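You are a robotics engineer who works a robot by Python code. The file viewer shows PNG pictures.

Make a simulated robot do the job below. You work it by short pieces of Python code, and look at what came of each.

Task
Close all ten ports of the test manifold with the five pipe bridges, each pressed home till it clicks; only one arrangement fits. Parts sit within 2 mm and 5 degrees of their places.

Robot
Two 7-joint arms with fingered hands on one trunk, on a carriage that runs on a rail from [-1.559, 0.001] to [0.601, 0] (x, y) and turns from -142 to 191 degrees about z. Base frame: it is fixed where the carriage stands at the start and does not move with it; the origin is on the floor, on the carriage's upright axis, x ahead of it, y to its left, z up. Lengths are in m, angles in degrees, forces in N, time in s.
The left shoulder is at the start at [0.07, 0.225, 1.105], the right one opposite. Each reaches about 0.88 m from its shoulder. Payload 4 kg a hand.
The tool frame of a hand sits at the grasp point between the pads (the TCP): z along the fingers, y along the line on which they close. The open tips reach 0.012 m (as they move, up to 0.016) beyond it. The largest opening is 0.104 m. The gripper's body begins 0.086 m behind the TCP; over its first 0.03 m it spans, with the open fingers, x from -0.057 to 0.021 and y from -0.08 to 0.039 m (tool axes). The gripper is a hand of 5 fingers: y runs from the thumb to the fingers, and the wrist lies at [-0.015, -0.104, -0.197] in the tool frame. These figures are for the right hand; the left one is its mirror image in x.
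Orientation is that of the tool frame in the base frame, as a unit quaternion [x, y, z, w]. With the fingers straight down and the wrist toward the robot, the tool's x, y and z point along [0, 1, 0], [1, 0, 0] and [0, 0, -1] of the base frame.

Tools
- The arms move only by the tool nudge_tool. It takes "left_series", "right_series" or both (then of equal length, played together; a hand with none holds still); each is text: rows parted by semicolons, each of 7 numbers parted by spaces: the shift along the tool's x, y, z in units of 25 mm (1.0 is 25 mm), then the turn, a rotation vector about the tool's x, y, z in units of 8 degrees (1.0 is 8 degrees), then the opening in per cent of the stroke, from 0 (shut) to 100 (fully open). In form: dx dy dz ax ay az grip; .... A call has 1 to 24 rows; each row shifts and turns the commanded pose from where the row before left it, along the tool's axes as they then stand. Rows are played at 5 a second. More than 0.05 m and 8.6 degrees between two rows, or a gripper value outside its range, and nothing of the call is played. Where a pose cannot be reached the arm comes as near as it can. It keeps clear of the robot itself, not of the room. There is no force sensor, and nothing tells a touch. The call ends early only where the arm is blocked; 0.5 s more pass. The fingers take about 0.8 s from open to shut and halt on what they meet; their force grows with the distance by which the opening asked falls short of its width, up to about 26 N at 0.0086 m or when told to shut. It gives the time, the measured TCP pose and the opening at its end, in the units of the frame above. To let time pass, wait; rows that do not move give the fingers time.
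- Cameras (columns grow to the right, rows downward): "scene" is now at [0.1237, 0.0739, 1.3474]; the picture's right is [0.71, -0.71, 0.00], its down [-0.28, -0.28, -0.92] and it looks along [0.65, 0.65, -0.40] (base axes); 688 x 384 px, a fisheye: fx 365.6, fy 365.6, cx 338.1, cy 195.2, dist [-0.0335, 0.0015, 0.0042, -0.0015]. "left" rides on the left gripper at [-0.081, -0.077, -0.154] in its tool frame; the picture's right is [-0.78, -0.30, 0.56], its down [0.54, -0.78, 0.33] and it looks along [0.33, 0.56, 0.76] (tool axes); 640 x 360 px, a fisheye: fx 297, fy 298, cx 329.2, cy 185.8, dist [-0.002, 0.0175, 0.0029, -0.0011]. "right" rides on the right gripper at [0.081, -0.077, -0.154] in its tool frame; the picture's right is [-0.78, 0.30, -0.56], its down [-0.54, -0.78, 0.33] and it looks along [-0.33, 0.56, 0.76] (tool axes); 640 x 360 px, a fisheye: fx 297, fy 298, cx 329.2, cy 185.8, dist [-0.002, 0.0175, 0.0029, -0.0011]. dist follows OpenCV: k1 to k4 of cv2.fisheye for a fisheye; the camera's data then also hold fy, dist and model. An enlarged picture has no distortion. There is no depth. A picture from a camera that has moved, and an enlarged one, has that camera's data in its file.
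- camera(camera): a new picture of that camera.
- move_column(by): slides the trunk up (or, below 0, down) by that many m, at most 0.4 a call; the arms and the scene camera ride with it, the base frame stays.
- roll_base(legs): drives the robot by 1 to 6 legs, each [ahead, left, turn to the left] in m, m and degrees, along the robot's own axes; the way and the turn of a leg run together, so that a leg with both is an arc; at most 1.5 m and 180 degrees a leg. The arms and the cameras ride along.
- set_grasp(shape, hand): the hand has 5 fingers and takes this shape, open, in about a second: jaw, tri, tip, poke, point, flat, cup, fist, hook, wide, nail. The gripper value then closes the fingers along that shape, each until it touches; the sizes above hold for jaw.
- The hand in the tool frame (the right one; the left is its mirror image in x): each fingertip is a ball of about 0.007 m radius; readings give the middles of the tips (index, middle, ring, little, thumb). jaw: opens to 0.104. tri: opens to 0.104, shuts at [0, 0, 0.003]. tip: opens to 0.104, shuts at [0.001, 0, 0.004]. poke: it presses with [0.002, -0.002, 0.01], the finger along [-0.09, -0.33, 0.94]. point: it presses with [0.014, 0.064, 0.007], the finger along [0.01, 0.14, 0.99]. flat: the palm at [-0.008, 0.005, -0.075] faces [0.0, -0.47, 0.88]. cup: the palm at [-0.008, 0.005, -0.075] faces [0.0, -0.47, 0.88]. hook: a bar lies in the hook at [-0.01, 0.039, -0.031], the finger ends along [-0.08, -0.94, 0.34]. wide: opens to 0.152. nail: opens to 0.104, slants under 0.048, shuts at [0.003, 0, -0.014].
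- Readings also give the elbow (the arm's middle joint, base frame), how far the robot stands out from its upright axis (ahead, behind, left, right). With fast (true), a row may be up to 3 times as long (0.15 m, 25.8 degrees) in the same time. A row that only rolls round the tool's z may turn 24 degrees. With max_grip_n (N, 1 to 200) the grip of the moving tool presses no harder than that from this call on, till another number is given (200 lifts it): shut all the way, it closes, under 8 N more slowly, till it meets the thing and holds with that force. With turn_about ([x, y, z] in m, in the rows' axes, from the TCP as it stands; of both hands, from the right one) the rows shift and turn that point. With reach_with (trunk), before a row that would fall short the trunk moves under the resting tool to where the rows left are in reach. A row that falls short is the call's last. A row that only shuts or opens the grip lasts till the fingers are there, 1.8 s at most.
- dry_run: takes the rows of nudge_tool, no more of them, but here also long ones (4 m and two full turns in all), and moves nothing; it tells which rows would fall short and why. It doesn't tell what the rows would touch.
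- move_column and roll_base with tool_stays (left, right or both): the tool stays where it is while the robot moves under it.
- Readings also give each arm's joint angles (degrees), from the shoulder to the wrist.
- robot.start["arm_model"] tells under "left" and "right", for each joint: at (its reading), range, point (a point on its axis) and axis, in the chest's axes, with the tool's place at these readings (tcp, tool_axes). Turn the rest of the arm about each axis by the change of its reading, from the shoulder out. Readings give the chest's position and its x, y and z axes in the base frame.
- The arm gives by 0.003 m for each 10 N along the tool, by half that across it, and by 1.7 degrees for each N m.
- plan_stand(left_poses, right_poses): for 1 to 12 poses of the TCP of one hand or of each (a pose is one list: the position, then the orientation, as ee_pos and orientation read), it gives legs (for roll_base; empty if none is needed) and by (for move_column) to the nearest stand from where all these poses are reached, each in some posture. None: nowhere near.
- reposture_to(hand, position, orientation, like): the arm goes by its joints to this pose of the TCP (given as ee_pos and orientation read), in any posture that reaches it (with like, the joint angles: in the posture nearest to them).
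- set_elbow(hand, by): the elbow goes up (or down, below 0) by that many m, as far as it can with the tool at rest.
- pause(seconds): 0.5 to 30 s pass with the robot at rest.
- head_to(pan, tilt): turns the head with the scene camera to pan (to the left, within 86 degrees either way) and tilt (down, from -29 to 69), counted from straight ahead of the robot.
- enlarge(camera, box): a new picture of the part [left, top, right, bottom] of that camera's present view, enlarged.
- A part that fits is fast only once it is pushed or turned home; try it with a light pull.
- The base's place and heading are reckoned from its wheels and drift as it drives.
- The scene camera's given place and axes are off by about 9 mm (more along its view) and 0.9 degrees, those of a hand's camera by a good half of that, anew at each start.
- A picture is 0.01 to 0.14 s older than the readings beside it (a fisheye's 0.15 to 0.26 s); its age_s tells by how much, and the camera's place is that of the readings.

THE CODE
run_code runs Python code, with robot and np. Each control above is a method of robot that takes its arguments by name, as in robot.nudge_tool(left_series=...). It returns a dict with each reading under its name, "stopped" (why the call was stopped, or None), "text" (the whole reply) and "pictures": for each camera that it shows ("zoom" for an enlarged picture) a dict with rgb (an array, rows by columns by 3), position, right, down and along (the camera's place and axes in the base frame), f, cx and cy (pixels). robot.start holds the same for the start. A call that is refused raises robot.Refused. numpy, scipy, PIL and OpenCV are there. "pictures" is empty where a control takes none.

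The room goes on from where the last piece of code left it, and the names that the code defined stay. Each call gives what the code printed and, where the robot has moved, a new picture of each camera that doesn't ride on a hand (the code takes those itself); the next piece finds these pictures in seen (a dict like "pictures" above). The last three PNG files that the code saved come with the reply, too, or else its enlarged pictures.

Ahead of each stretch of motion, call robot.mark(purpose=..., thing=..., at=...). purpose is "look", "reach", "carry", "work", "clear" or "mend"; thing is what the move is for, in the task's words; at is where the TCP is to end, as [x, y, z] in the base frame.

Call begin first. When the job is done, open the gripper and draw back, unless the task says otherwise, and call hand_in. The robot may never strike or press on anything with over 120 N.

Request:
begin()

```text
The code runs in /workdir/runs/start0.
t: 0.0
left_ee_pos: [0.3159, 0.428, 1.1037]
left_orientation: [0.707, 0.707, 0.0, -0.001]
left_width: 0.1036
left_shape: jaw
left_fingertips: [[-0.006, 0.0581, 0.0033], [0.0114, 0.0589, 0.0046], [0.0271, 0.0606, 0.0004], [0.0432, 0.0569, -0.0193], [0.0007, -0.0592, 0.0013]]
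left_joint angles: [80.1, 113.3, -40.0, 128.2, 106.5, -83.9, 21.7]
left_elbow: [-0.0485, 0.541, 1.1399]
right_ee_pos: [0.52, 0.0371, 1.1339]
right_orientation: [0.707, 0.707, 0.0, 0.0]
right_width: 0.1036
right_shape: jaw
right_fingertips: [[0.0064, 0.0583, 0.0029], [-0.0107, 0.0584, 0.0044], [-0.028, 0.0589, -0.0003], [-0.0433, 0.0565, -0.0193], [-0.0002, -0.0592, 0.0021]]
right_joint angles: [114.9, 13.3, -79.8, 93.6, -101.4, 97.9, -101.6]
right_elbow: [0.3723, -0.287, 1.2509]
trunk travel left (down, up): [-0.6, 0.34]
robot x, y, heading: [0.0001, 0.0032, -0.0]
stands out: [0.821, 1.779, 0.616, 0.346]
chest position: [0.0002, 0.0003, 1.105]
chest axes: [[1.0, 0.0, 0.0], [0.0, 1.0, 0.0], [0.0, 0.0, 1.0]]
head pan, tilt: [45.1, 23.3]
at 0 s; pictures: scene
```

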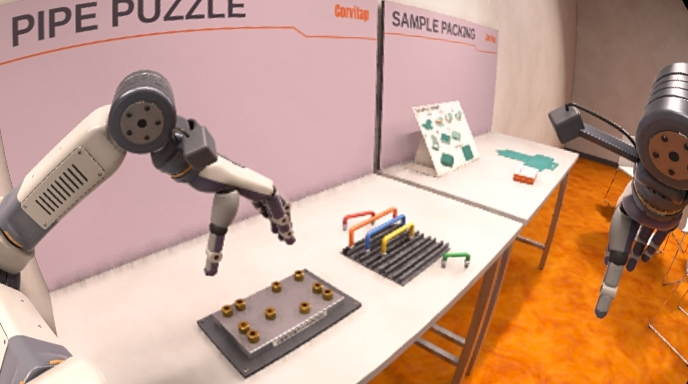

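```python
import numpy as np, cv2, json
from PIL import Image
print({k:(v if k not in('pictures','text','arm_model') else '...') for k,v in robot.start.items()})
print(robot.start['arm_model'])
p=robot.start['pictures']['scene']
print({k:v for k,v in p.items() if k!='rgb'})
r1=robot.enlarge(camera='scene',box=[180,250,380,384])
r2=robot.enlarge(camera='scene',box=[320,180,490,300])
r3=robot.camera(camera='left')
Image.fromarray(r1['pictures']['zoom']['rgb']).save('a.png')
Image.fromarray(r2['pictures']['zoom']['rgb']).save('b.png')
Image.fromarray(r3['pictures']['left']['rgb']).save('c.png')
print({k:v for k,v in r1['pictures']['zoom'].items() if k!='rgb'}, r1['pictures']['zoom']['rgb'].shape)
print({k:v for k,v in r3['pictures']['left'].items() if k!='rgb'})
```

```text
{'stopped': None, 'text': '...', 't': 0.0, 'left_ee_pos': [0.3159, 0.428, 1.1037], 'left_orientation': [0.707, 0.707, 0.0, -0.001], 'left_width': 0.1036, 'left_shape': 'jaw', 'left_fingertips': [[-0.006, 0.0581, 0.0033], [0.0114, 0.0589, 0.0046], [0.0271, 0.0606, 0.0004], [0.0432, 0.0569, -0.0193], [0.0007, -0.0592, 0.0013]], 'left_joint angles': [80.1, 113.3, -40.0, 128.2, 106.5, -83.9, 21.7], 'left_elbow': [-0.0485, 0.541, 1.1399], 'right_ee_pos': [0.52, 0.0371, 1.1339], 'right_orientation': [0.707, 0.707, 0.0, 0.0], 'right_width': 0.1036, 'right_shape': 'jaw', 'right_fingertips': [[0.0064, 0.0583, 0.0029], [-0.0107, 0.0584, 0.0044], [-0.028, 0.0589, -0.0003], [-0.0433, 0.0565, -0.0193], [-0.0002, -0.0592, 0.0021]], 'right_joint angles': [114.9, 13.3, -79.8, 93.6, -101.4, 97.9, -101.6], 'right_elbow': [0.3723, -0.287, 1.2509], 'trunk travel left (down, up)': [-0.6, 0.34], 'robot x, y, heading': [0.0001, 0.0032, -0.0], 'stands out': [0.821, 1.779, 0.616, 0.346], 'chest position': [0.0002, 0.0003, 1.105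], 'chest axes': [[1.0, 0.0, 0.0], [0.0, 1.0, 0.0], [0.0, 0.0, 1.0]], 'head pan, tilt': [45.1, 23.3], 'pictures': '...', 'arm_model': '...'}
{'left': {'at': [80.06, 113.3, -40.04, 128.19, 106.54, -83.85, 21.68], 'range': [[-66.0, 170.0], [-23.0, 147.0], [-147.0, 147.0], [2.0, 144.0], [-164.0, 164.0], [-115.0, 115.0], [-172.0, 172.0]], 'point': [[0.07, 0.155, 0.0], [0.07, 0.225, 0.0], [0.0302, 0.3187, 0.007], [-0.0482, 0.5424, 0.0363], [0.0366, 0.5223, 0.0936], [0.2112, 0.4422, 0.1959], [0.2443, 0.4422, 0.152]], 'axis': [[0.0, -1.0, 0.0], [0.1726, 0.0, 0.985], [0.3897, -0.9184, -0.0683], [0.5816, 0.3029, -0.755], [-0.8021, 0.3679, -0.4704], [-0.2953, -0.929, -0.223], [-0.6019, -0.0004, 0.7986]], 'slides': [False, False, False, False, False, False, False], 'tcp': [0.3156, 0.4273, -0.0013], 'tool_axes': [[0.0003, 1.0, 0.0007], [1.0, -0.0003, 0.0001], [0.0001, 0.0007, -1.0]]}, 'right': {'at': [114.85, 13.28, -79.77, 93.59, -101.41, 97.94, -101.56], 'range': [[-66.0, 170.0], [-23.0, 147.0], [-147.0, 147.0], [2.0, 144.0], [-164.0, 164.0], [-115.0, 115.0], [-172.0, 172.0]], 'point': [[0.07, -0.155, 0.0], [0.07, -0.225, 0.0], [0.1601, -0.2484, 0.0417], [0.3728, -0.284, 0.1442], [0.3983, -0.188, 0.1763], [0.4146, 0.0232, 0.2263], [0.4477, 0.0232, 0.1824]], 'axis': [[0.0, -1.0, 0.0], [0.4203, 0.0, -0.9074], [0.8831, -0.2297, 0.4091], [-0.4506, -0.1729, 0.8758], [0.0749, 0.9703, 0.2301], [-0.7828, 0.2001, -0.5892], [0.6015, 0.0007, -0.7989]], 'slides': [False, False, False, False, False, False, False], 'tcp': [0.519, 0.0383, 0.029], 'tool_axes': [[-0.0007, 1.0, 0.0004], [1.0, 0.0007, -0.0004], [-0.0004, 0.0004, -1.0]]}}
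{'position': array([0.1237, 0.0739, 1.3474]), 'right': array([ 0.7085, -0.7057,  0.    ]), 'down': array([-0.2787, -0.2798, -0.9187]), 'along': array([ 0.6483,  0.6509, -0.395 ]), 'f': 365.6, 'cx': 338.1, 'cy': 195.2, 'fy': 365.6, 'dist': array([-0.0335,  0.0015,  0.0042, -0.0015]), 'model': 'fisheye', 'age_s': 0.235}
{'position': array([0.1237, 0.0739, 1.3474]), 'right': array([ 0.7085, -0.7057,  0.    ]), 'down': array([-0.2787, -0.2798, -0.9187]), 'along': array([ 0.6483,  0.6509, -0.395 ]), 'f': 1056.2, 'cx': 552.4, 'cy': -66.2, 'age_s': 0.235} (688, 688, 3)
{'position': array([0.2383, 0.3454, 1.2565]), 'right': array([-0.2945, -0.776 , -0.5577]), 'down': array([-0.7776,  0.5339, -0.3322]), 'along': array([ 0.5555,  0.3358, -0.7607]), 'f': 297.0, 'cx': 329.2, 'cy': 185.8, 'fy': 298.0, 'dist': array([-0.002 ,  0.0175,  0.0029, -0.0011]), 'model': 'fisheye', 'age_s': 0.25}
at 0 s; pictures: a.png, b.png, c.png
```

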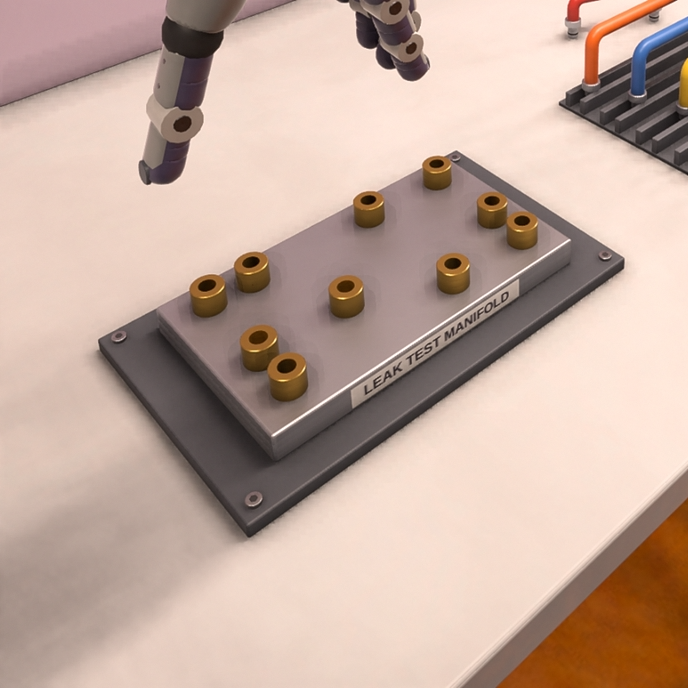

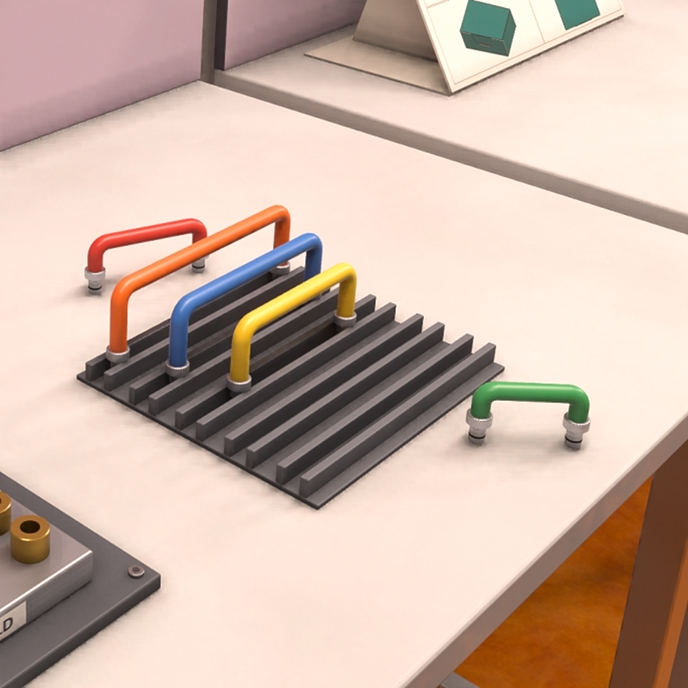

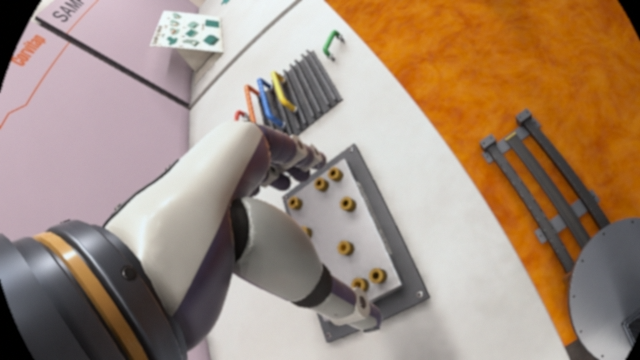

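```python
def sv(p,n): Image.fromarray(p['rgb']).save(n)
def info(p): return {k:(np.round(v,4).tolist() if not isinstance(v,str) else v) for k,v in p.items() if k!='rgb'}
S_man=r1['pictures']['zoom']; S_rack=r2['pictures']['zoom']
L_man=robot.enlarge(camera='left',box=[270,135,440,345])['pictures']['zoom']
L_rack=robot.enlarge(camera='left',box=[225,15,365,145])['pictures']['zoom']
R0=robot.camera(camera='right')['pictures']['right']
sv(L_man,'a.png');sv(L_rack,'b.png');sv(R0,'c.png')
print(info(L_man),L_man['rgb'].shape,info(L_rack),info(R0),info(S_rack),sep='\n')
```

```text
{'position': [0.2383, 0.3454, 1.2565], 'right': [-0.2945, -0.776, -0.5577], 'down': [-0.7776, 0.5339, -0.3322], 'along': [0.5555, 0.3358, -0.7607], 'f': 796.3, 'cx': 235.7, 'cy': 143.6, 'age_s': 0.25}
(640, 640, 3)
{'position': [0.2383, 0.3454, 1.2565], 'right': [-0.2945, -0.776, -0.5577], 'down': [-0.7776, 0.5339, -0.3322], 'along': [0.5555, 0.3358, -0.7607], 'f': 1163.7, 'cx': 481.2, 'cy': 793.7, 'age_s': 0.25}
{'position': [0.4412, 0.1192, 1.2876], 'right': [0.2955, -0.7761, 0.5571], 'down': [-0.7774, -0.5343, -0.332], 'along': [0.5553, -0.3349, -0.7612], 'f': 297.0, 'cx': 329.2, 'cy': 185.8, 'fy': 298.0, 'dist': [-0.002, 0.0175, 0.0029, -0.0011], 'model': 'fisheye', 'age_s': 0.183}
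{'position': [0.1237, 0.0739, 1.3474], 'right': [0.7085, -0.7057, 0.0], 'down': [-0.2787, -0.2798, -0.9187], 'along': [0.6483, 0.6509, -0.395], 'f': 1348.5, 'cx': 68.5, 'cy': 160.4, 'age_s': 0.235}
at 0 s; pictures: a.png, b.png, c.png
```

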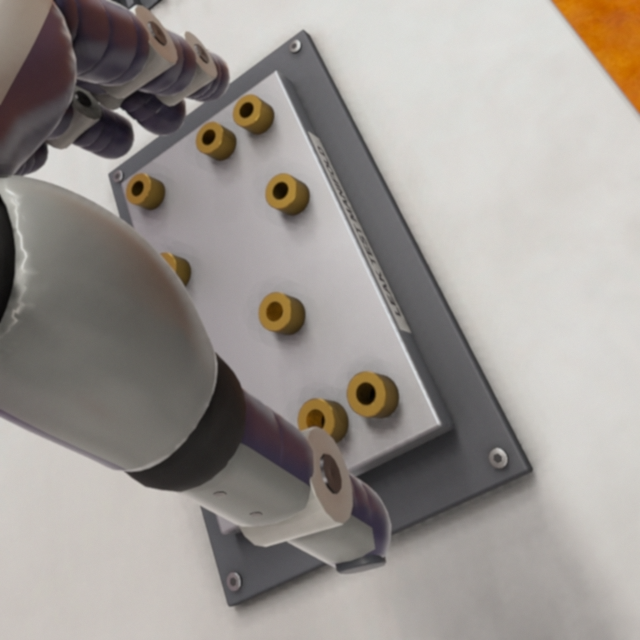

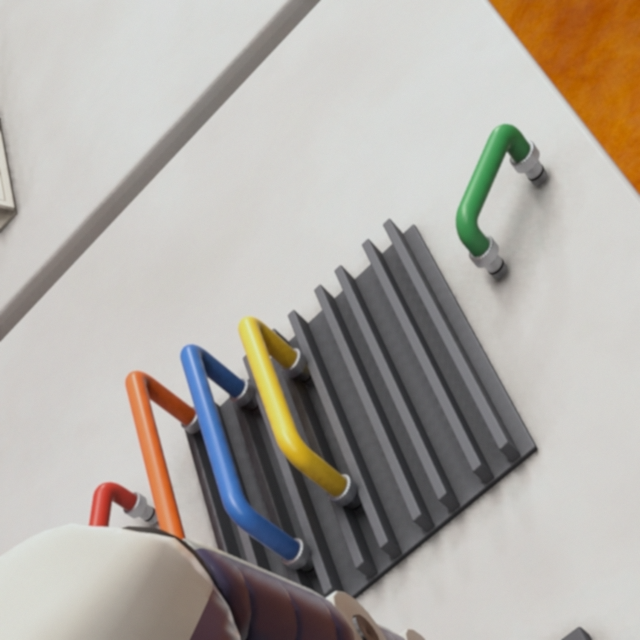

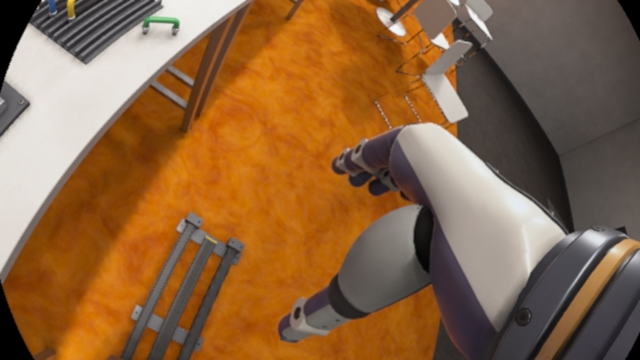

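```python
from scipy.spatial.transform import Rotation as Rot
from scipy.optimize import least_squares
def ray(p,u,v):
    x=(u-p['cx'])/p['f']; y=(v-p['cy'])/p.get('fy',p['f'])
    if p.get('model')=='fisheye':
        td=np.hypot(x,y); k=p['dist']; th=td
        for i in range(20):
            th=td/(1+k[0]*th**2+k[1]*th**4+k[2]*th**6+k[3]*th**8)
        s=np.sin(th)/max(td,1e-12); d=np.array([x*s,y*s,np.cos(th)])
    else: d=np.array([x,y,1.0])
    M=np.array([p['right'],p['down'],p['along']]).T
    d=M@d
    return np.array(p['position'],float), d/np.linalg.norm(d)
def proj(p,X):
    M=np.array([p['right'],p['down'],p['along']]).T
    c=np.linalg.solve(M,np.array(X,float)-p['position'])
    if p.get('model')=='fisheye':
        r=np.hypot(c[0],c[1]); th=np.arctan2(r,c[2]); k=p['dist']
        td=th*(1+k[0]*th**2+k[1]*th**4+k[2]*th**6+k[3]*th**8)
        return np.array([p['cx']+p['f']*td*c[0]/r,p['cy']+p['fy']*td*c[1]/r])
    return np.array([p['cx']+p['f']*c[0]/c[2],p['cy']+p['f']*c[1]/c[2]])
def tri(*obs):
    A=np.zeros((3,3));b=np.zeros(3);rs=[ray(*o) for o in obs]
    for o,d in rs:
        P=np.eye(3)-np.outer(d,d);A+=P;b+=P@o
    X=np.linalg.solve(A,b)
    return X,[round(float(np.linalg.norm(np.cross(X-o,d)))*1000,1) for o,d in rs]
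def onz(p,u,v,z):
    o,d=ray(p,u,v); return o+d*(z-o[2])/d[2]
np.set_printoptions(precision=4,suppress=True,linewidth=150)
prs={'a':((521,221),(247,110)),'b':((491,201),(209,138)),'c':((436,164),(138,188)),'d':((453,263),(281,190)),'e':((345,285),(274,312)),'f':((287,363),(366,393)),'scr1':((605,256),(296,46)),'scr2':((253,498),(498,458)),'scr3':((118,337),(234,581)),'scr4':((455,157),(118,176))}
for k,(a,b) in prs.items(): print(k,*tri((S_man,*a),(L_man,*b)))
prs={'g1':((478,440),(497,270)),'g2':((574,443),(540,178)),'rackc':((318,507),(537,450)),'rackc2':((504,368),(414,226))}
for k,(a,b) in prs.items(): print(k,*tri((S_rack,*a),(L_rack,*b)))
Z1=robot.enlarge(camera='scene',box=[212,262,342,352])['pictures']['zoom']
Z2=robot.enlarge(camera='scene',box=[335,198,425,268])['pictures']['zoom']
Z3=robot.enlarge(camera='scene',box=[425,235,485,285])['pictures']['zoom']
sv(Z1,'a.png');sv(Z2,'b.png');sv(Z3,'c.png')
print(info(Z1),info(Z2),info(Z3),sep='\n')
```

```text
a [0.5093 0.4873 0.9013] [3.2, 3.2]
b [0.5093 0.5172 0.9008] [2.8, 2.8]
c [0.5082 0.5745 0.9022] [2.7, 2.7]
d [0.4505 0.4864 0.9021] [2.8, 2.8]
e [0.3905 0.515  0.9037] [2.7, 2.7]
f [0.3322 0.4844 0.9053] [3.1, 3.1]
scr1 [0.5555 0.4535 0.866 ] [3.8, 3.8]
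scr2 [0.289  0.4518 0.8686] [4.1, 4.1]
scr3 [0.2878 0.6068 0.8691] [4.0, 4.0]
scr4 [0.554  0.6102 0.8676] [2.6, 2.6]
g1 [0.8201 0.4    0.8493] [6.5, 6.5]
g2 [0.8566 0.354  0.8512] [6.0, 6.0]
rackc [0.6842 0.4274 0.8528] [3.8, 3.8]
rackc2 [0.9052 0.4292 0.8523] [6.3, 6.3]
{'position': [0.1237, 0.0739, 1.3474], 'right': [0.7085, -0.7057, 0.0], 'down': [-0.2787, -0.2798, -0.9187], 'along': [0.6483, 0.6509, -0.395], 'f': 1716.8, 'cx': 667.9, 'cy': -230.6, 'age_s': 0.235}
{'position': [0.1237, 0.0739, 1.3474], 'right': [0.7085, -0.7057, 0.0], 'down': [-0.2787, -0.2798, -0.9187], 'along': [0.6483, 0.6509, -0.395], 'f': 2566.5, 'cx': 38.3, 'cy': 69.2, 'age_s': 0.235}
{'position': [0.1237, 0.0739, 1.3474], 'right': [0.7085, -0.7057, 0.0], 'down': [-0.2787, -0.2798, -0.9187], 'along': [0.6483, 0.6509, -0.395], 'f': 2566.5, 'cx': -531.6, 'cy': -142.9, 'age_s': 0.235}
at 0 s; pictures: a.png, b.png, c.png
```

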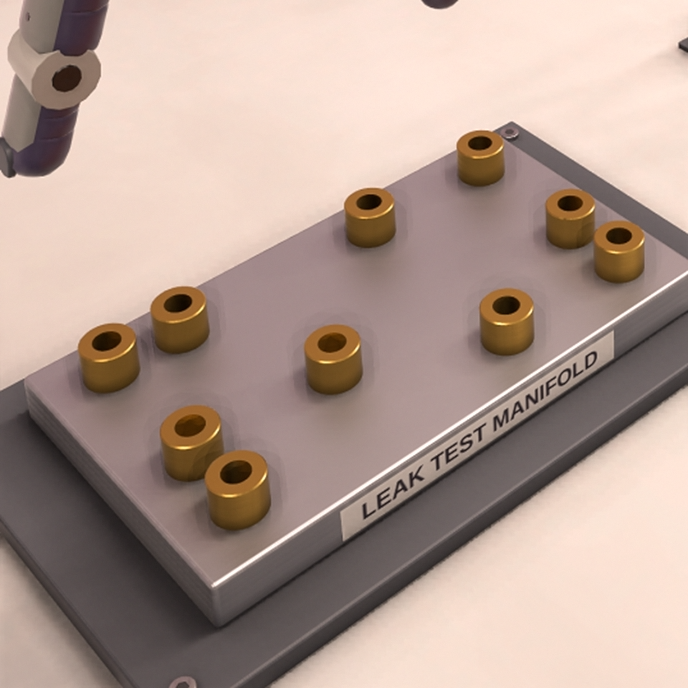

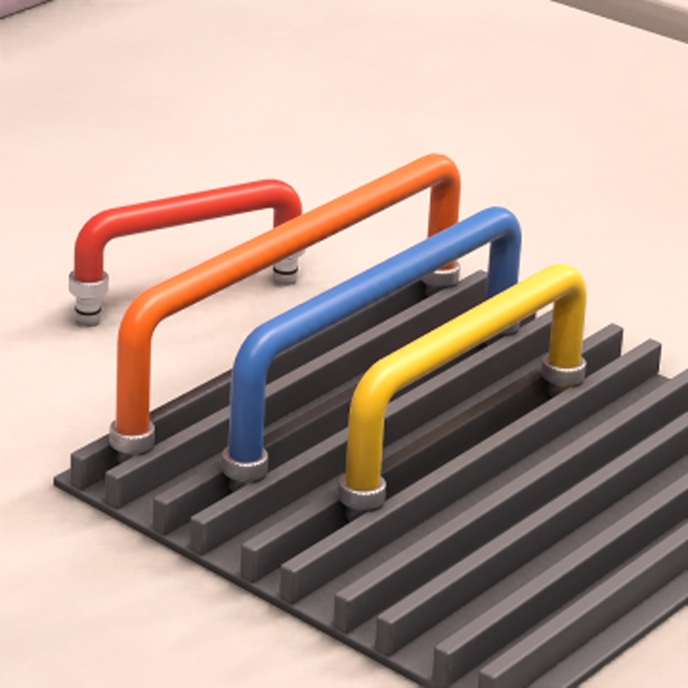

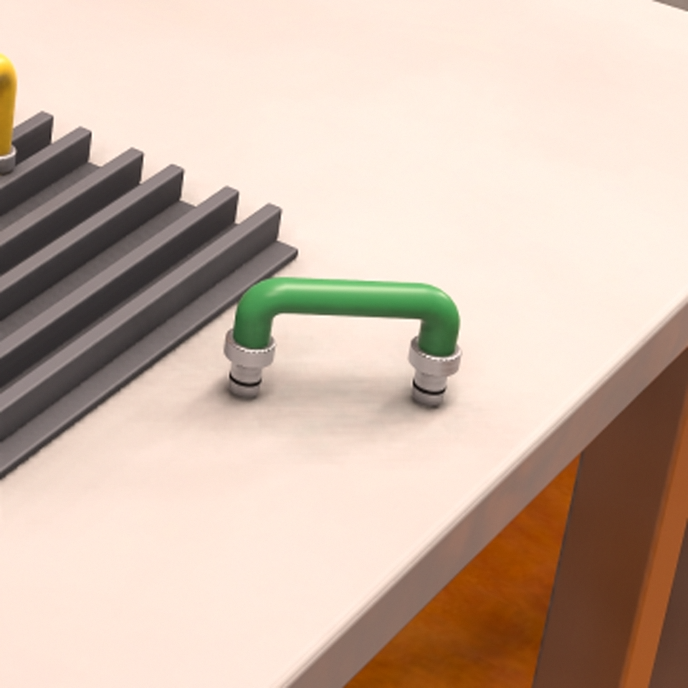

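```python
pp={'A':(619,236),'B':(570,203),'C':(480,143),'D':(507,305),'E':(333,342),'F':(237,472),'G':(190,425),'H':(107,343),'I':(178,303),'J':(369,202)}
P0={k:onz(Z1,*v,0.903) for k,v in pp.items()}
for k,v in P0.items(): print(k,v)
# collars (top centre)
for nm,im,a,b,z in [('red',Z2,(89,276),(290,247),.872),('orange',Z2,(133,430),(442,268),.876),('blue',Z2,(246,459),(503,305),.876),('yellow',Z2,(364,485),(565,365),.876),('green',Z3,(251,342),(436,349),.872)]:
    A=onz(im,*a,z);B=onz(im,*b,z);print(nm,A,B,np.linalg.norm(A-B),np.degrees(np.arctan2(*(B-A)[[1,0]])))
print('feet')
for nm,im,a,b,z in [('red',Z2,(87,320),(286,277),.852),('green',Z3,(244,392),(428,399),.852)]:
    A=onz(im,*a,z);B=onz(im,*b,z);print(nm,A,B,np.linalg.norm(A-B),np.degrees(np.arctan2(*(B-A)[[1,0]])))
```

```text
A [0.5045 0.484  0.903 ]
B [0.5047 0.5137 0.903 ]
C [0.5047 0.5723 0.903 ]
D [0.4464 0.4845 0.903 ]
E [0.388  0.5144 0.903 ]
F [0.3291 0.4852 0.903 ]
G [0.3291 0.5151 0.903 ]
H [0.3286 0.5728 0.903 ]
I [0.3585 0.5737 0.903 ]
J [0.4463 0.5728 0.903 ]
red [0.7722 0.6967 0.872 ] [0.8477 0.6567 0.872 ] 0.08536390707345383 -27.877511354925332
orange [0.695  0.6005 0.876 ] [0.8702 0.5979 0.876 ] 0.17513983221832283 -0.8349439968765938
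blue [0.7087 0.5601 0.876 ] [0.8621 0.563  0.876 ] 0.15349706539027644 1.0927360394796966
yellow [0.7244 0.5212 0.876 ] [0.8404 0.5198 0.876 ] 0.11601177371682747 -0.6640257593398843
green [0.8024 0.394  0.872 ] [0.8413 0.3496 0.872 ] 0.05902193559678557 -48.76596002108442
feet
red [0.7721 0.6974 0.852 ] [0.8563 0.6651 0.852 ] 0.09017623199903238 -21.027063171121373
green [0.8031 0.3943 0.852 ] [0.8423 0.3498 0.852 ] 0.05934493484395949 -48.6658653159406
at 0 s; pictures: none, as the robot has not moved
```

```python
import itertools
G={'A':(6,0),'B':(6,1),'C':(6,3),'D':(4,0),'E':(2,1),'F':(0,0),'G':(0,1),'H':(0,3),'I':(1,3),'J':(4,3)}
def match(ks):
    if not ks: yield []; return
    for i in range(1,len(ks)):
        for m in match(ks[1:i]+ks[i+1:]): yield [(ks[0],ks[i])]+m
res=[]
for m in match(list(G)):
    L=sorted(np.hypot(G[a][0]-G[b][0],G[a][1]-G[b][1]) for a,b in m)
    res.append((np.abs(np.array(L)-[2,3,4,5.1,6]).max(),m,np.round(L,2)))
res.sort(key=lambda r:r[0])
for r in res[:6]: print(r)
def Rdown(az):
    a=np.radians(az); y=np.array([np.cos(a),np.sin(a),0]); z=np.array([0,0,-1.]); return np.array([np.cross(y,z),y,z]).T
def row(p0,R0,p1,R1,g):
    d=R0.T@(np.array(p1)-p0)/0.025; w=np.degrees(Rot.from_matrix(R0.T@R1).as_rotvec())/8
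    return ' '.join('%.4f'%v for v in [*d,*w])+' %.1f'%g
st=robot.start
keys=[((0.81,0.68,0.95),65),((0.81,0.68,0.885),65),((0.81,0.68,1.0),65),((0.446,0.53,1.0),180),((0.446,0.53,0.92),180),((0.446,0.53,1.0),180),((0.82,0.37,0.95),42),((0.82,0.37,0.885),42),((0.7,0.4,1.0),70),((0.33,0.545,1.0),180),((0.33,0.545,0.92),180),((0.33,0.545,1.0),180),((0.785,0.56,0.98),90),((0.785,0.56,0.91),90),((0.785,0.56,1.0),90),((0.43,0.573,1.0),90),((0.43,0.573,0.94),90)]
for x0,h in [(0.5,90),(0.42,90),(0.42,75)]:
    B=Rot.from_euler('z',h,degrees=True).as_matrix()
    p=np.array(st['right_ee_pos']);R=Rot.from_quat(st['right_orientation']).as_matrix();rows=[]
    for q,az in keys:
        q=B.T@(np.array(q)-[x0,0,0]);Q=B.T@Rdown(az);rows.append(row(p,R,q,Q,50));p,R=q,Q
    try:
        r=robot.dry_run(right_series='; '.join(rows));print(x0,h,r['text'])
    except robot.Refused as e: print('ref',e)
print('wall',onz(st['pictures']['scene'],375,172,0.85),onz(st['pictures']['scene'],100,277,0.85),'edge',onz(S_man,452,686,0.85),onz(S_rack,686,415,0.85))
```

```text
(np.float64(0.09999999999999964), [('A', 'F'), ('B', 'E'), ('C', 'I'), ('D', 'J'), ('G', 'H')], array([2., 3., 4., 5., 6.]))
(np.float64(0.12310562561766059), [('A', 'E'), ('B', 'F'), ('C', 'I'), ('D', 'J'), ('G', 'H')], array([2.  , 3.  , 4.12, 5.  , 6.08]))
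(np.float64(0.16227766016837952), [('A', 'E'), ('B', 'G'), ('C', 'J'), ('D', 'H'), ('F', 'I')], array([2.  , 3.16, 4.12, 5.  , 6.  ]))
(np.float64(0.16227766016837952), [('A', 'G'), ('B', 'E'), ('C', 'J'), ('D', 'H'), ('F', 'I')], array([2.  , 3.16, 4.  , 5.  , 6.08]))
(np.float64(0.1715728752538097), [('A', 'I'), ('B', 'C'), ('D', 'G'), ('E', 'H'), ('F', 'J')], array([2.  , 2.83, 4.12, 5.  , 5.83]))
(np.float64(0.24264068711928477), [('A', 'G'), ('B', 'C'), ('D', 'I'), ('E', 'H'), ('F', 'J')], array([2.  , 2.83, 4.24, 5.  , 6.08]))
0.5 90 right hand would fall short: row 4, 5, 6, 7, 8, 9, 10, 11, 12, 13 (row 4: joint 7 at its end (1 is at the shoulder); short by 0.127 m and 37.0 degrees; another posture of the arm reaches the last pose; with reach_with the robot looks for a place from which the rows are in reach)
right fingertips at the last pose, as now bent (base frame): [[0.63, 0.077, 0.937], [0.631, 0.06, 0.936], [0.631, 0.043, 0.94], [0.629, 0.028, 0.959], [0.513, 0.071, 0.938]]
0.42 90 right hand would fall short: row 4, 5, 6, 7, 9, 10, 11, 12, 13 (row 4: joint 7 at its end (1 is at the shoulder); short by 0.171 m and 50.0 degrees; another posture of the arm reaches the last pose; with reach_with the robot looks for a place from which the rows are in reach)
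right fingertips at the last pose, as now bent (base frame): [[0.63, -0.003, 0.937], [0.631, -0.02, 0.936], [0.631, -0.037, 0.94], [0.629, -0.052, 0.959], [0.513, -0.009, 0.938]]
0.42 75 right hand would fall short: row 4, 5, 6, 7, 10, 11, 12, 13 (row 4: joint 7 at its end (1 is at the shoulder); short by 0.198 m and 58.0 degrees; another posture of the arm reaches the last pose; with reach_with the robot looks for a place from which the rows are in reach)
right fingertips at the last pose, as now bent (base frame): [[0.609, 0.161, 0.937], [0.615, 0.145, 0.936], [0.619, 0.128, 0.94], [0.621, 0.113, 0.959], [0.498, 0.125, 0.938]]
wall [1.2149 0.9569 0.85  ] [0.13   0.9484 0.85  ] edge [0.305  0.3198 0.85  ] [0.9288 0.3145 0.85  ]
at 0 s; pictures: scene
```

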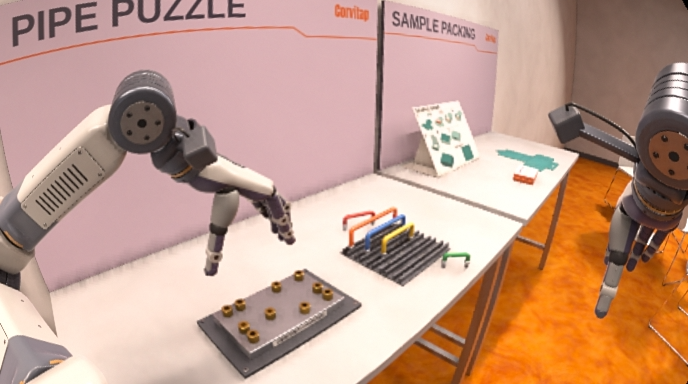

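```python
AM=st['arm_model']
def fk(side,q,full=False):
    m=AM[side]; R=np.eye(3); t=np.zeros(3); pts=[]
    for i in range(7):
        a=np.array(m['axis'][i]);a=a/np.linalg.norm(a);c=np.array(m['point'][i])
        pts.append(R@c+t)
        Ri=Rot.from_rotvec(a*np.radians(q[i]-m['at'][i])).as_matrix()
        t=t+R@(c-Ri@c); R=R@Ri
    p=R@np.array(m['tcp'])+t; Q=R@np.array(m['tool_axes']).T
    return (p,Q,pts) if full else (p,Q)
def ik(side,p,Q,q0,wreg=0.002,elb=None):
    rg=np.array(AM[side]['range']);q0=np.clip(q0,rg[:,0]+1,rg[:,1]-1)
    def f(q):
        a,B,pts=fk(side,q,True)
        r=[(a-p)*100,Rot.from_matrix(B@Q.T).as_rotvec()*30,(q-q0)*wreg]
        if elb is not None: r.append([(pts[3][2]-elb)*10])
        return np.concatenate(r)
    s=least_squares(f,q0,bounds=(rg[:,0],rg[:,1]))
    return s.x,np.linalg.norm(s.fun[:6])
def test(side,x0,h,dz,keys,q0,elb=None):
    B=Rot.from_euler('z',h,degrees=True).as_matrix();c=np.array([x0,0,1.105+dz]);q=np.array(q0)
    print(side,x0,h,dz)
    for p,az in keys:
        q,e=ik(side,B.T@(np.array(p)-c),B.T@Rdown(az),q,elb=elb)
        pts=fk(side,q,True)[2]
        print('  ',p,az,np.round(q).astype(int),'err %.2f'%e,'elbow',np.round(B@pts[3]+c,2))
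kr=[((0.81,0.68,0.885),65),((0.6,0.6,1.0),35),((0.446,0.53,0.93),0),((0.82,0.37,0.885),42),((0.33,0.545,0.93),0),((0.785,0.56,0.91),90),((0.43,0.573,0.95),90),((0.417,0.485,0.95),90)]
kr2=[((0.81,0.68,0.885),65),((0.6,0.6,1.0),120),((0.446,0.53,0.93),180),((0.82,0.37,0.885),42),((0.6,0.5,1.0),120),((0.33,0.545,0.93),180)]
qR=AM['right']['at'];qL=AM['left']['at']
test('right',0.5,90,0,kr,qR)
test('right',0.5,90,0,kr2,qR)
test('right',0.3,70,0,kr,qR)
test('left',0.6,70,0,kr,qL)
test('left',0.6,90,0,kr,qL)
```

```text
right 0.5 90 0
   (0.81, 0.68, 0.885) 65 [  92   47  -96   85 -123   70 -109] err 0.00 elbow [0.96 0.32 1.11]
   (0.6, 0.6, 1.0) 35 [ 103   18  -92   86 -110  111  -64] err 0.00 elbow [0.81 0.39 1.18]
   (0.446, 0.53, 0.93) 0 [ 103  -12 -106   61  -82  115  -22] err 0.00 elbow [0.63 0.39 1.17]
   (0.82, 0.37, 0.885) 42 [ 103   73 -110  144 -124  101  -63] err 1.75 elbow [1.05 0.18 1.12]
   (0.33, 0.545, 0.93) 0 [ 98 -23 -98  47 -91 115 -24] err 5.11 elbow [0.57 0.37 1.15]
   (0.785, 0.56, 0.91) 90 [ 105   65 -107  114 -117   61 -122] err 0.00 elbow [1.02 0.23 1.14]
   (0.43, 0.573, 0.95) 90 [ 105    8 -100   92 -113   78  -92] err 0.00 elbow [0.76 0.4  1.19]
   (0.417, 0.485, 0.95) 90 [ 107    7  -99  106 -112   85  -79] err 0.00 elbow [0.75 0.4  1.2 ]
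right 0.5 90 0
   (0.81, 0.68, 0.885) 65 [  92   47  -96   85 -123   70 -109] err 0.00 elbow [0.96 0.32 1.11]
   (0.6, 0.6, 1.0) 120 [  98   40  -85   99 -101   67 -148] err 0.00 elbow [0.93 0.34 1.15]
   (0.446, 0.53, 0.93) 180 [ 110   21 -113  107  -90   32 -172] err 9.09 elbow [0.83 0.38 1.21]
   (0.82, 0.37, 0.885) 42 [ 106   73 -113  144 -124  100  -62] err 1.75 elbow [1.04 0.18 1.13]
   (0.6, 0.5, 1.0) 120 [ 108   48  -94  120 -101   66 -132] err 0.00 elbow [0.96 0.3  1.18]
   (0.33, 0.545, 0.93) 180 [ 103    7 -104   91  -90   39 -172] err 8.69 elbow [0.74 0.4  1.18]
right 0.3 70 0
   (0.81, 0.68, 0.885) 65 [  87   20  -88   37 -108   55 -153] err 0.00 elbow [0.74 0.26 1.09]
   (0.6, 0.6, 1.0) 35 [ 101   15  -91   75 -117   97  -89] err 0.00 elbow [0.71 0.27 1.17]
   (0.446, 0.53, 0.93) 0 [  99   -6  -98   71 -101  115  -38] err 0.00 elbow [0.6  0.32 1.15]
   (0.82, 0.37, 0.885) 42 [ 101   72 -107  119 -127   75  -98] err 0.00 elbow [ 0.88 -0.    1.12]
   (0.33, 0.545, 0.93) 0 [  98  -23  -96   54 -101  115  -38] err 1.62 elbow [0.5  0.32 1.14]
   (0.785, 0.56, 0.91) 90 [  88   47  -86   79 -100   56 -167] err 0.00 elbow [0.84 0.14 1.1 ]
   (0.43, 0.573, 0.95) 90 [  94   13  -88   91 -118   74 -118] err 0.00 elbow [0.71 0.28 1.13]
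   (0.417, 0.485, 0.95) 90 [  95   19  -88  111 -120   81 -105] err 0.00 elbow [0.73 0.27 1.13]
left 0.6 70 0
   (0.81, 0.68, 0.885) 65 [ 80  16 -76  70  49 -72  50] err 0.00 elbow [0.46 0.48 1.05]
   (0.6, 0.6, 1.0) 35 [ 80  54 -61 106  81 -76  14] err 0.00 elbow [0.23 0.43 1.08]
   (0.446, 0.53, 0.93) 0 [ 67  82 -61 111 115 -70 -45] err 0.00 elbow [0.12 0.32 1.09]
   (0.82, 0.37, 0.885) 42 [ 63  12 -70 121  37 -99  62] err 0.00 elbow [0.47 0.44 0.96]
   (0.33, 0.545, 0.93) 0 [  19   53   21   99   92 -115  -53] err 0.00 elbow [0.18 0.32 0.92]
   (0.785, 0.56, 0.91) 90 [  58    5  -50   95   14 -115   66] err 0.00 elbow [0.5  0.43 0.94]
   (0.43, 0.573, 0.95) 90 [  30   46   -2  127   38 -115   41] err 0.00 elbow [0.23 0.36 0.91]
   (0.417, 0.485, 0.95) 90 [  18   58    6  144   51 -115   56] err 0.08 elbow [0.17 0.31 0.94]
left 0.6 90 0
   (0.81, 0.68, 0.885) 65 [ 85 -20 -82  33  60 -59  33] err 0.01 elbow [0.51 0.38 1.08]
   (0.6, 0.6, 1.0) 35 [ 86  24 -68  87  81 -73   6] err 0.00 elbow [0.25 0.39 1.09]
   (0.446, 0.53, 0.93) 0 [ 71  46 -59  95 104 -81 -44] err 0.00 elbow [0.14 0.31 1.03]
   (0.82, 0.37, 0.885) 42 [ 60  -9 -73 105  35 -93  48] err 0.00 elbow [0.45 0.36 0.95]
   (0.33, 0.545, 0.93) 0 [  52   38  -19   85   87 -110  -57] err 0.00 elbow [0.17 0.3  0.95]
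   (0.785, 0.56, 0.91) 90 [  59  -21  -52   74    6 -103   56] err 0.00 elbow [0.51 0.35 0.96]
   (0.43, 0.573, 0.95) 90 [  49   21  -24  112   26 -112   32] err 0.00 elbow [0.26 0.32 0.91]
   (0.417, 0.485, 0.95) 90 [  48   35  -30  130   40 -115   49] err 0.00 elbow [0.19 0.29 0.93]
at 0 s; pictures: none, as the robot has not moved
```

```python
keysL=[((0.81,0.68,0.96),65),((0.81,0.68,0.885),65),((0.81,0.68,1.0),65),((0.446,0.53,1.0),0),((0.446,0.53,0.92),0),((0.446,0.53,1.0),0),((0.82,0.37,0.95),42),((0.82,0.37,0.885),42),((0.7,0.4,1.0),30),((0.33,0.545,1.0),0),((0.33,0.545,0.92),0),((0.33,0.545,1.0),0),((0.785,0.56,0.98),90),((0.785,0.56,0.91),90),((0.785,0.56,1.0),90),((0.417,0.485,1.0),90),((0.417,0.485,0.93),90)]
for x0,h in [(0.6,50),(0.6,65),(0.6,80),(0.5,60)]:
    B=Rot.from_euler('z',h,degrees=True).as_matrix()
    p=np.array(st['left_ee_pos']);R=Rot.from_quat(st['left_orientation']).as_matrix();rows=[]
    for q,az in keysL:
        q=B.T@(np.array(q)-[x0,0,0]);Q=B.T@Rdown(az);rows.append(row(p,R,q,Q,50));p,R=q,Q
    try:
        r=robot.dry_run(left_series='; '.join(rows));print(x0,h,r['text'])
    except robot.Refused as e: print('ref',e)
print(r.keys())
test('left',0.6,65,0,kr,qL,elb=0.03)
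test('left',0.6,75,0,kr,qL,elb=0.03)
test('right',0.6,75,0,kr[5:],qR,elb=0.08)
```

```text
0.6 50 left hand would fall short: row 7, 9, 10, 11, 12, 13, 16, 17 (row 7: joint 4 at its end (1 is at the shoulder); short by 0.194 m and 20.0 degrees; the last pose is in reach with the trunk moved by -0.15 m; with reach_with the robot looks for a place from which the rows are in reach)
left fingertips at the last pose, as now bent (base frame): [[0.302, 0.484, 0.927], [0.292, 0.497, 0.926], [0.282, 0.511, 0.93], [0.27, 0.521, 0.949], [0.209, 0.413, 0.928]]
0.6 65 left hand would fall short: row 13, 14, 15, 16, 17 (row 13: the arm would meet the other arm; short by 0.044 m and 9.0 degrees; the last pose is in reach with the trunk moved by -0.1 m; with reach_with the robot looks for a place from which the rows are in reach)
left fingertips at the last pose, as now bent (base frame): [[0.417, 0.389, 0.927], [0.411, 0.405, 0.926], [0.405, 0.421, 0.93], [0.396, 0.433, 0.949], [0.309, 0.345, 0.928]]
0.6 80 left hand would fall short: row 1, 2, 3, 4, 13, 14, 15, 16 (row 1: the arm would meet the other arm; short by 0.203 m and 4.0 degrees; another posture of the arm reaches the last pose; with reach_with the robot looks for a place from which the rows are in reach)
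left fingertips at the last pose, as now bent (base frame): [[0.504, 0.268, 0.927], [0.502, 0.285, 0.926], [0.5, 0.302, 0.93], [0.494, 0.316, 0.949], [0.388, 0.253, 0.928]]
0.5 60 left hand would fall short: row 13, 14, 15, 16, 17 (row 13: the arm would meet the other arm; short by 0.086 m and 17.0 degrees; the last pose is in reach with the trunk moved by -0.1 m; with reach_with the robot looks for a place from which the rows are in reach)
left fingertips at the last pose, as now bent (base frame): [[0.432, 0.337, 0.927], [0.424, 0.353, 0.926], [0.417, 0.368, 0.93], [0.406, 0.379, 0.949], [0.327, 0.284, 0.928]]
dict_keys(['stopped', 'text', 'left hand would fall short', 'left fingertips at the last pose, as now bent (base frame)', 'pictures'])
left 0.6 65 0
   (0.81, 0.68, 0.885) 65 [  96   24 -104   77   65  -59   63] err 0.00 elbow [0.45 0.5  1.13]
   (0.6, 0.6, 1.0) 35 [101  66 -87 110  89 -65  16] err 0.00 elbow [0.22 0.43 1.14]
   (0.446, 0.53, 0.93) 0 [ 22  94 -21 113 122 -63 -50] err 0.01 elbow [0.12 0.31 1.13]
   (0.82, 0.37, 0.885) 42 [ 96  20 -99 124  53 -77  88] err 0.00 elbow [0.47 0.49 1.13]
   (0.33, 0.545, 0.93) 0 [ 66 101 -67 101 129 -74 -69] err 0.00 elbow [0.1  0.26 1.13]
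   (0.785, 0.56, 0.91) 90 [ 96  24 -97 100  58 -92 102] err 0.00 elbow [0.45 0.5  1.13]
   (0.43, 0.573, 0.95) 90 [ 155   87 -147  130   62  -80   69] err 0.03 elbow [0.13 0.33 1.12]
   (0.417, 0.485, 0.95) 90 [ 69  99 -59 144  67 -82  72] err 1.25 elbow [0.11 0.27 1.13]
left 0.6 75 0
   (0.81, 0.68, 0.885) 65 [  96    7 -105   63   71  -55   56] err 0.00 elbow [0.46 0.46 1.13]
   (0.6, 0.6, 1.0) 35 [ 97  50 -83 101  88 -65  14] err 0.00 elbow [0.22 0.41 1.14]
   (0.446, 0.53, 0.93) 0 [ 108   74 -107  107  122  -62  -50] err 0.00 elbow [0.12 0.31 1.13]
   (0.82, 0.37, 0.885) 42 [ 96   9 -99 117  54 -73  83] err 0.00 elbow [0.45 0.46 1.13]
   (0.33, 0.545, 0.93) 0 [ 125   82 -125   97  128  -73  -68] err 0.00 elbow [0.09 0.27 1.13]
   (0.785, 0.56, 0.91) 90 [ 96  10 -96  90  59 -88  97] err 0.00 elbow [0.45 0.46 1.14]
   (0.43, 0.573, 0.95) 90 [105  71 -99 124  62 -78  71] err 0.00 elbow [0.13 0.33 1.13]
   (0.417, 0.485, 0.95) 90 [ 118   80 -109  141   63  -83   77] err 0.00 elbow [0.1  0.28 1.13]
right 0.6 75 0
   (0.785, 0.56, 0.91) 90 [ 106   27 -110  102 -114   58 -109] err 0.00 elbow [1.05 0.26 1.18]
   (0.43, 0.573, 0.95) 90 [  98  -23  -91   64 -117   76 -104] err 2.15 elbow [0.77 0.34 1.15]
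   (0.417, 0.485, 0.95) 90 [ 101  -23  -91   79 -116   84  -91] err 1.40 elbow [0.77 0.34 1.16]
at 0 s; pictures: scene
```

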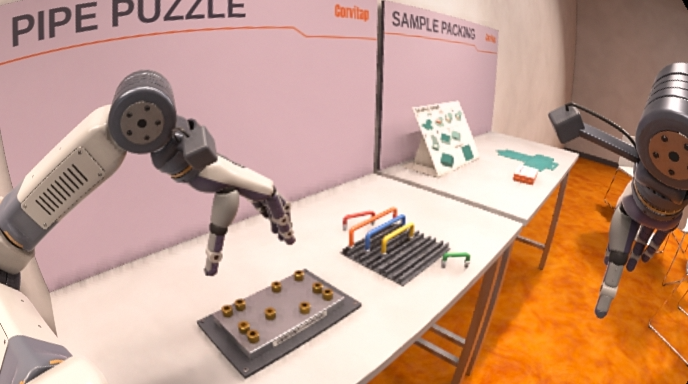

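```python
def emu(x0,h,dz,kl,kr_):
    B=Rot.from_euler('z',h,degrees=True).as_matrix();out={}
    n=max(len(kl),len(kr_))
    for side,ks in (('left',kl),('right',kr_)):
        p=np.array(st[side+'_ee_pos']);R=Rot.from_quat(st[side+'_orientation']).as_matrix();rows=[]
        for i in range(n):
            if i<len(ks) and ks[i] is not None:
                q,az=ks[i];q=B.T@(np.array(q)-[x0,0,dz]);Q=B.T@Rdown(az)
            else: q,Q=p,R
            rows.append(row(p,R,q,Q,50));p,R=q,Q
        out[side+'_series']='; '.join(rows)
    try:
        r=robot.dry_run(**out);print(x0,h,dz,[l for l in r['text'].split('\n') if 'fingertips' not in l])
    except robot.Refused as e: print('ref',e)
for x0,h in [(0.6,70),(0.6,78),(0.55,75),(0.55,82)]:
    emu(x0,h,0,[None]+keysL[:12],[((1.1,0.35,1.13),90)])
    emu(x0,h,0,[None]+keysL[12:],[((1.1,0.35,1.13),90)])
    emu(x0,h,0,[((0.15,0.5,1.1),30)],[None]+keysL[12:]+[((0.43,0.573,0.94),90)])
```

```text
0.6 70 0 ['every row is in reach']
0.6 70 0 ['left hand would fall short: row 6 (row 6: joint 4 at its end (1 is at the shoulder); short by 0.012 m and 0.0 degrees; the last pose is in reach with the trunk moved by -0.05 m; with reach_with the robot looks for a place from which the rows are in reach)']
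0.6 70 0 ["right hand would fall short: row 5, 6, 7 (row 5: the arm would meet the robot's body; short by 0.067 m and 0.0 degrees; no clear posture reaches the last pose from here; it does with the tool turned by [28.0, 10.0, 0.0] degrees about the base axes; with reach_with the robot looks for a place from which the rows are in reach)"]
0.6 78 0 ['every row is in reach']
0.6 78 0 ['every row is in reach']
0.6 78 0 ["right hand would fall short: row 5, 6, 7 (row 5: the arm would meet the robot's body; short by 0.013 m and 0.0 degrees; no clear posture reaches the last pose from here; it does with the tool turned by [8.0, 13.0, 0.0] degrees about the base axes; with reach_with the robot looks for a place from which the rows are in reach)"]
0.55 75 0 ['right hand would fall short: row 1, 2, 3, 4, 5, 6, 7, 8, 9, 10, 11, 12, 13 (row 1: joint 7 at its end (1 is at the shoulder); short by 0.009 m and 0.0 degrees; another posture of the arm reaches the last pose; with reach_with the robot looks for a place from which the rows are in reach)']
0.55 75 0 ['right hand would fall short: row 1, 2, 3, 4, 5, 6 (row 1: joint 7 at its end (1 is at the shoulder); short by 0.009 m and 0.0 degrees; another posture of the arm reaches the last pose; with reach_with the robot looks for a place from which the rows are in reach)']
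0.55 75 0 ['every row is in reach']
0.55 82 0 ['right hand would fall short: row 1, 2, 3, 4, 5, 6, 7, 8, 9, 10, 11, 12, 13 (row 1: joint 7 at its end (1 is at the shoulder); short by 0.012 m and 0.0 degrees; another posture of the arm reaches the last pose; with reach_with the robot looks for a place from which the rows are in reach)']
0.55 82 0 ['right hand would fall short: row 1, 2, 3, 4, 5, 6 (row 1: joint 7 at its end (1 is at the shoulder); short by 0.012 m and 0.0 degrees; another posture of the arm reaches the last pose; with reach_with the robot looks for a place from which the rows are in reach)']
0.55 82 0 ['every row is in reach']
at 0 s; pictures: scene
```

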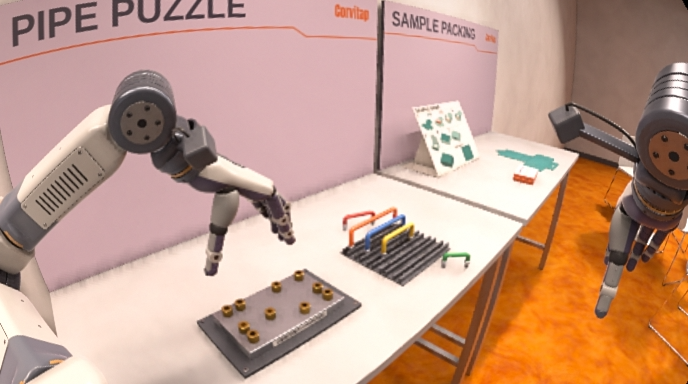

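```python
PICS={}
last=dict(st)
def upd(r):
    global last
    last.update({k:v for k,v in r.items() if k not in('pictures','text')})
    return r
def pose(side): return np.array(last[side+'_ee_pos']),Rot.from_quat(last[side+'_orientation']).as_matrix()
def snap(name,cam,box=None):
    if box is None: r=robot.camera(camera=cam);p=r['pictures'][cam]
    else: r=robot.enlarge(camera=cam,box=[int(round(b)) for b in box]);p=r['pictures']['zoom']
    p=dict(p);p['cam']=cam;p['rd']=dict(last);PICS[name]=p;return p
for n,p,c in [('s0_man',Z1,'scene'),('s0_man2',S_man,'scene'),('s0_rack',Z2,'scene'),('s0_rack2',S_rack,'scene'),('s0_green',Z3,'scene'),('l0_man',L_man,'left'),('l0_rack',L_rack,'left')]:
    p=dict(p);p['cam']=c;p['rd']=dict(last);PICS[n]=p
snap('s0_red','scene',[332,195,392,245]);snap('s0_r3','scene',[342,200,422,265])
snap('l0_green','left',[305,18,361,74]);snap('l0_r3','left',[228,60,308,140]);snap('l0_man_a','left',[275,155,365,235]);snap('l0_man_b','left',[320,225,400,305])
snap('r0_green','right',[125,0,195,55])
robot.mark(purpose='reach',thing='pipe bridges (drive to face the table)',at=[0.2,0.385,1.104])
r=upd(robot.roll_base(legs=[[0.57,0,0],[0,0,80]]));print(r['text'])
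r=upd(robot.head_to(pan=8,tilt=48));print(r['text'])
```

```text
t: 6.7
left_ee_pos: [0.2168, 0.3967, 1.1036]
left_orientation: [0.103, 0.995, 0.0, 0.001]
left_width: 0.1036
left_shape: jaw
left_fingertips: [[-0.006, 0.0581, 0.0033], [0.0114, 0.0589, 0.0046], [0.0271, 0.0606, 0.0004], [0.0432, 0.0569, -0.0193], [0.0007, -0.0592, 0.0013]]
left_joint angles: [80.1, 113.3, -40.0, 128.2, 106.5, -83.8, 21.7]
left_elbow: [0.0321, 0.0646, 1.1415]
right_ee_pos: [0.639, 0.5152, 1.1347]
right_orientation: [0.103, 0.995, 0.0, 0.0]
right_width: 0.1036
right_shape: jaw
right_fingertips: [[0.0064, 0.0583, 0.0029], [-0.0107, 0.0584, 0.0044], [-0.028, 0.0589, -0.0003], [-0.0433, 0.0565, -0.0193], [-0.0002, -0.0592, 0.0021]]
right_joint angles: [114.9, 13.3, -79.8, 93.6, -101.4, 97.9, -101.6]
right_elbow: [0.9271, 0.3055, 1.2504]
trunk travel left (down, up): [-0.6, 0.34]
robot x, y, heading: [0.5683, -0.0003, 78.5]
stands out: [0.595, 0.603, 2.326, 0.347]
chest position: [0.5715, -0.0018, 1.1044]
chest axes: [[0.2046, 0.9789, -0.0001], [-0.9789, 0.2046, 0.0002], [0.0002, 0.0001, 1.0]]
head pan, tilt: [45.1, 23.3]
t: 8.2
left_ee_pos: [0.2164, 0.3966, 1.1036]
left_orientation: [0.103, 0.995, 0.0, 0.001]
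left_width: 0.1036
left_shape: jaw
left_fingertips: [[-0.006, 0.0581, 0.0033], [0.0114, 0.0589, 0.0046], [0.0271, 0.0606, 0.0004], [0.0432, 0.0569, -0.0193], [0.0007, -0.0592, 0.0013]]
left_joint angles: [80.1, 113.3, -40.0, 128.2, 106.5, -83.9, 21.7]
left_elbow: [0.0321, 0.0646, 1.1415]
right_ee_pos: [0.6387, 0.5152, 1.1347]
right_orientation: [0.102, 0.995, 0.0, 0.0]
right_width: 0.1036
right_shape: jaw
right_fingertips: [[0.0064, 0.0583, 0.0029], [-0.0107, 0.0584, 0.0044], [-0.028, 0.0589, -0.0003], [-0.0433, 0.0565, -0.0193], [-0.0002, -0.0592, 0.0021]]
right_joint angles: [114.9, 13.3, -79.8, 93.6, -101.4, 97.9, -101.6]
right_elbow: [0.9271, 0.3055, 1.2504]
trunk travel left (down, up): [-0.6, 0.34]
robot x, y, heading: [0.5682, -0.0003, 78.5]
stands out: [0.595, 0.602, 2.326, 0.346]
chest position: [0.5712, -0.0018, 1.1044]
chest axes: [[0.2043, 0.9789, 0.0], [-0.9789, 0.2043, 0.0], [0.0, 0.0, 1.0]]
head pan, tilt: [8.1, 48.0]
at 8 s; pictures: scene, 037_zoom.png, 038_zoom.png, 039_zoom.png
```

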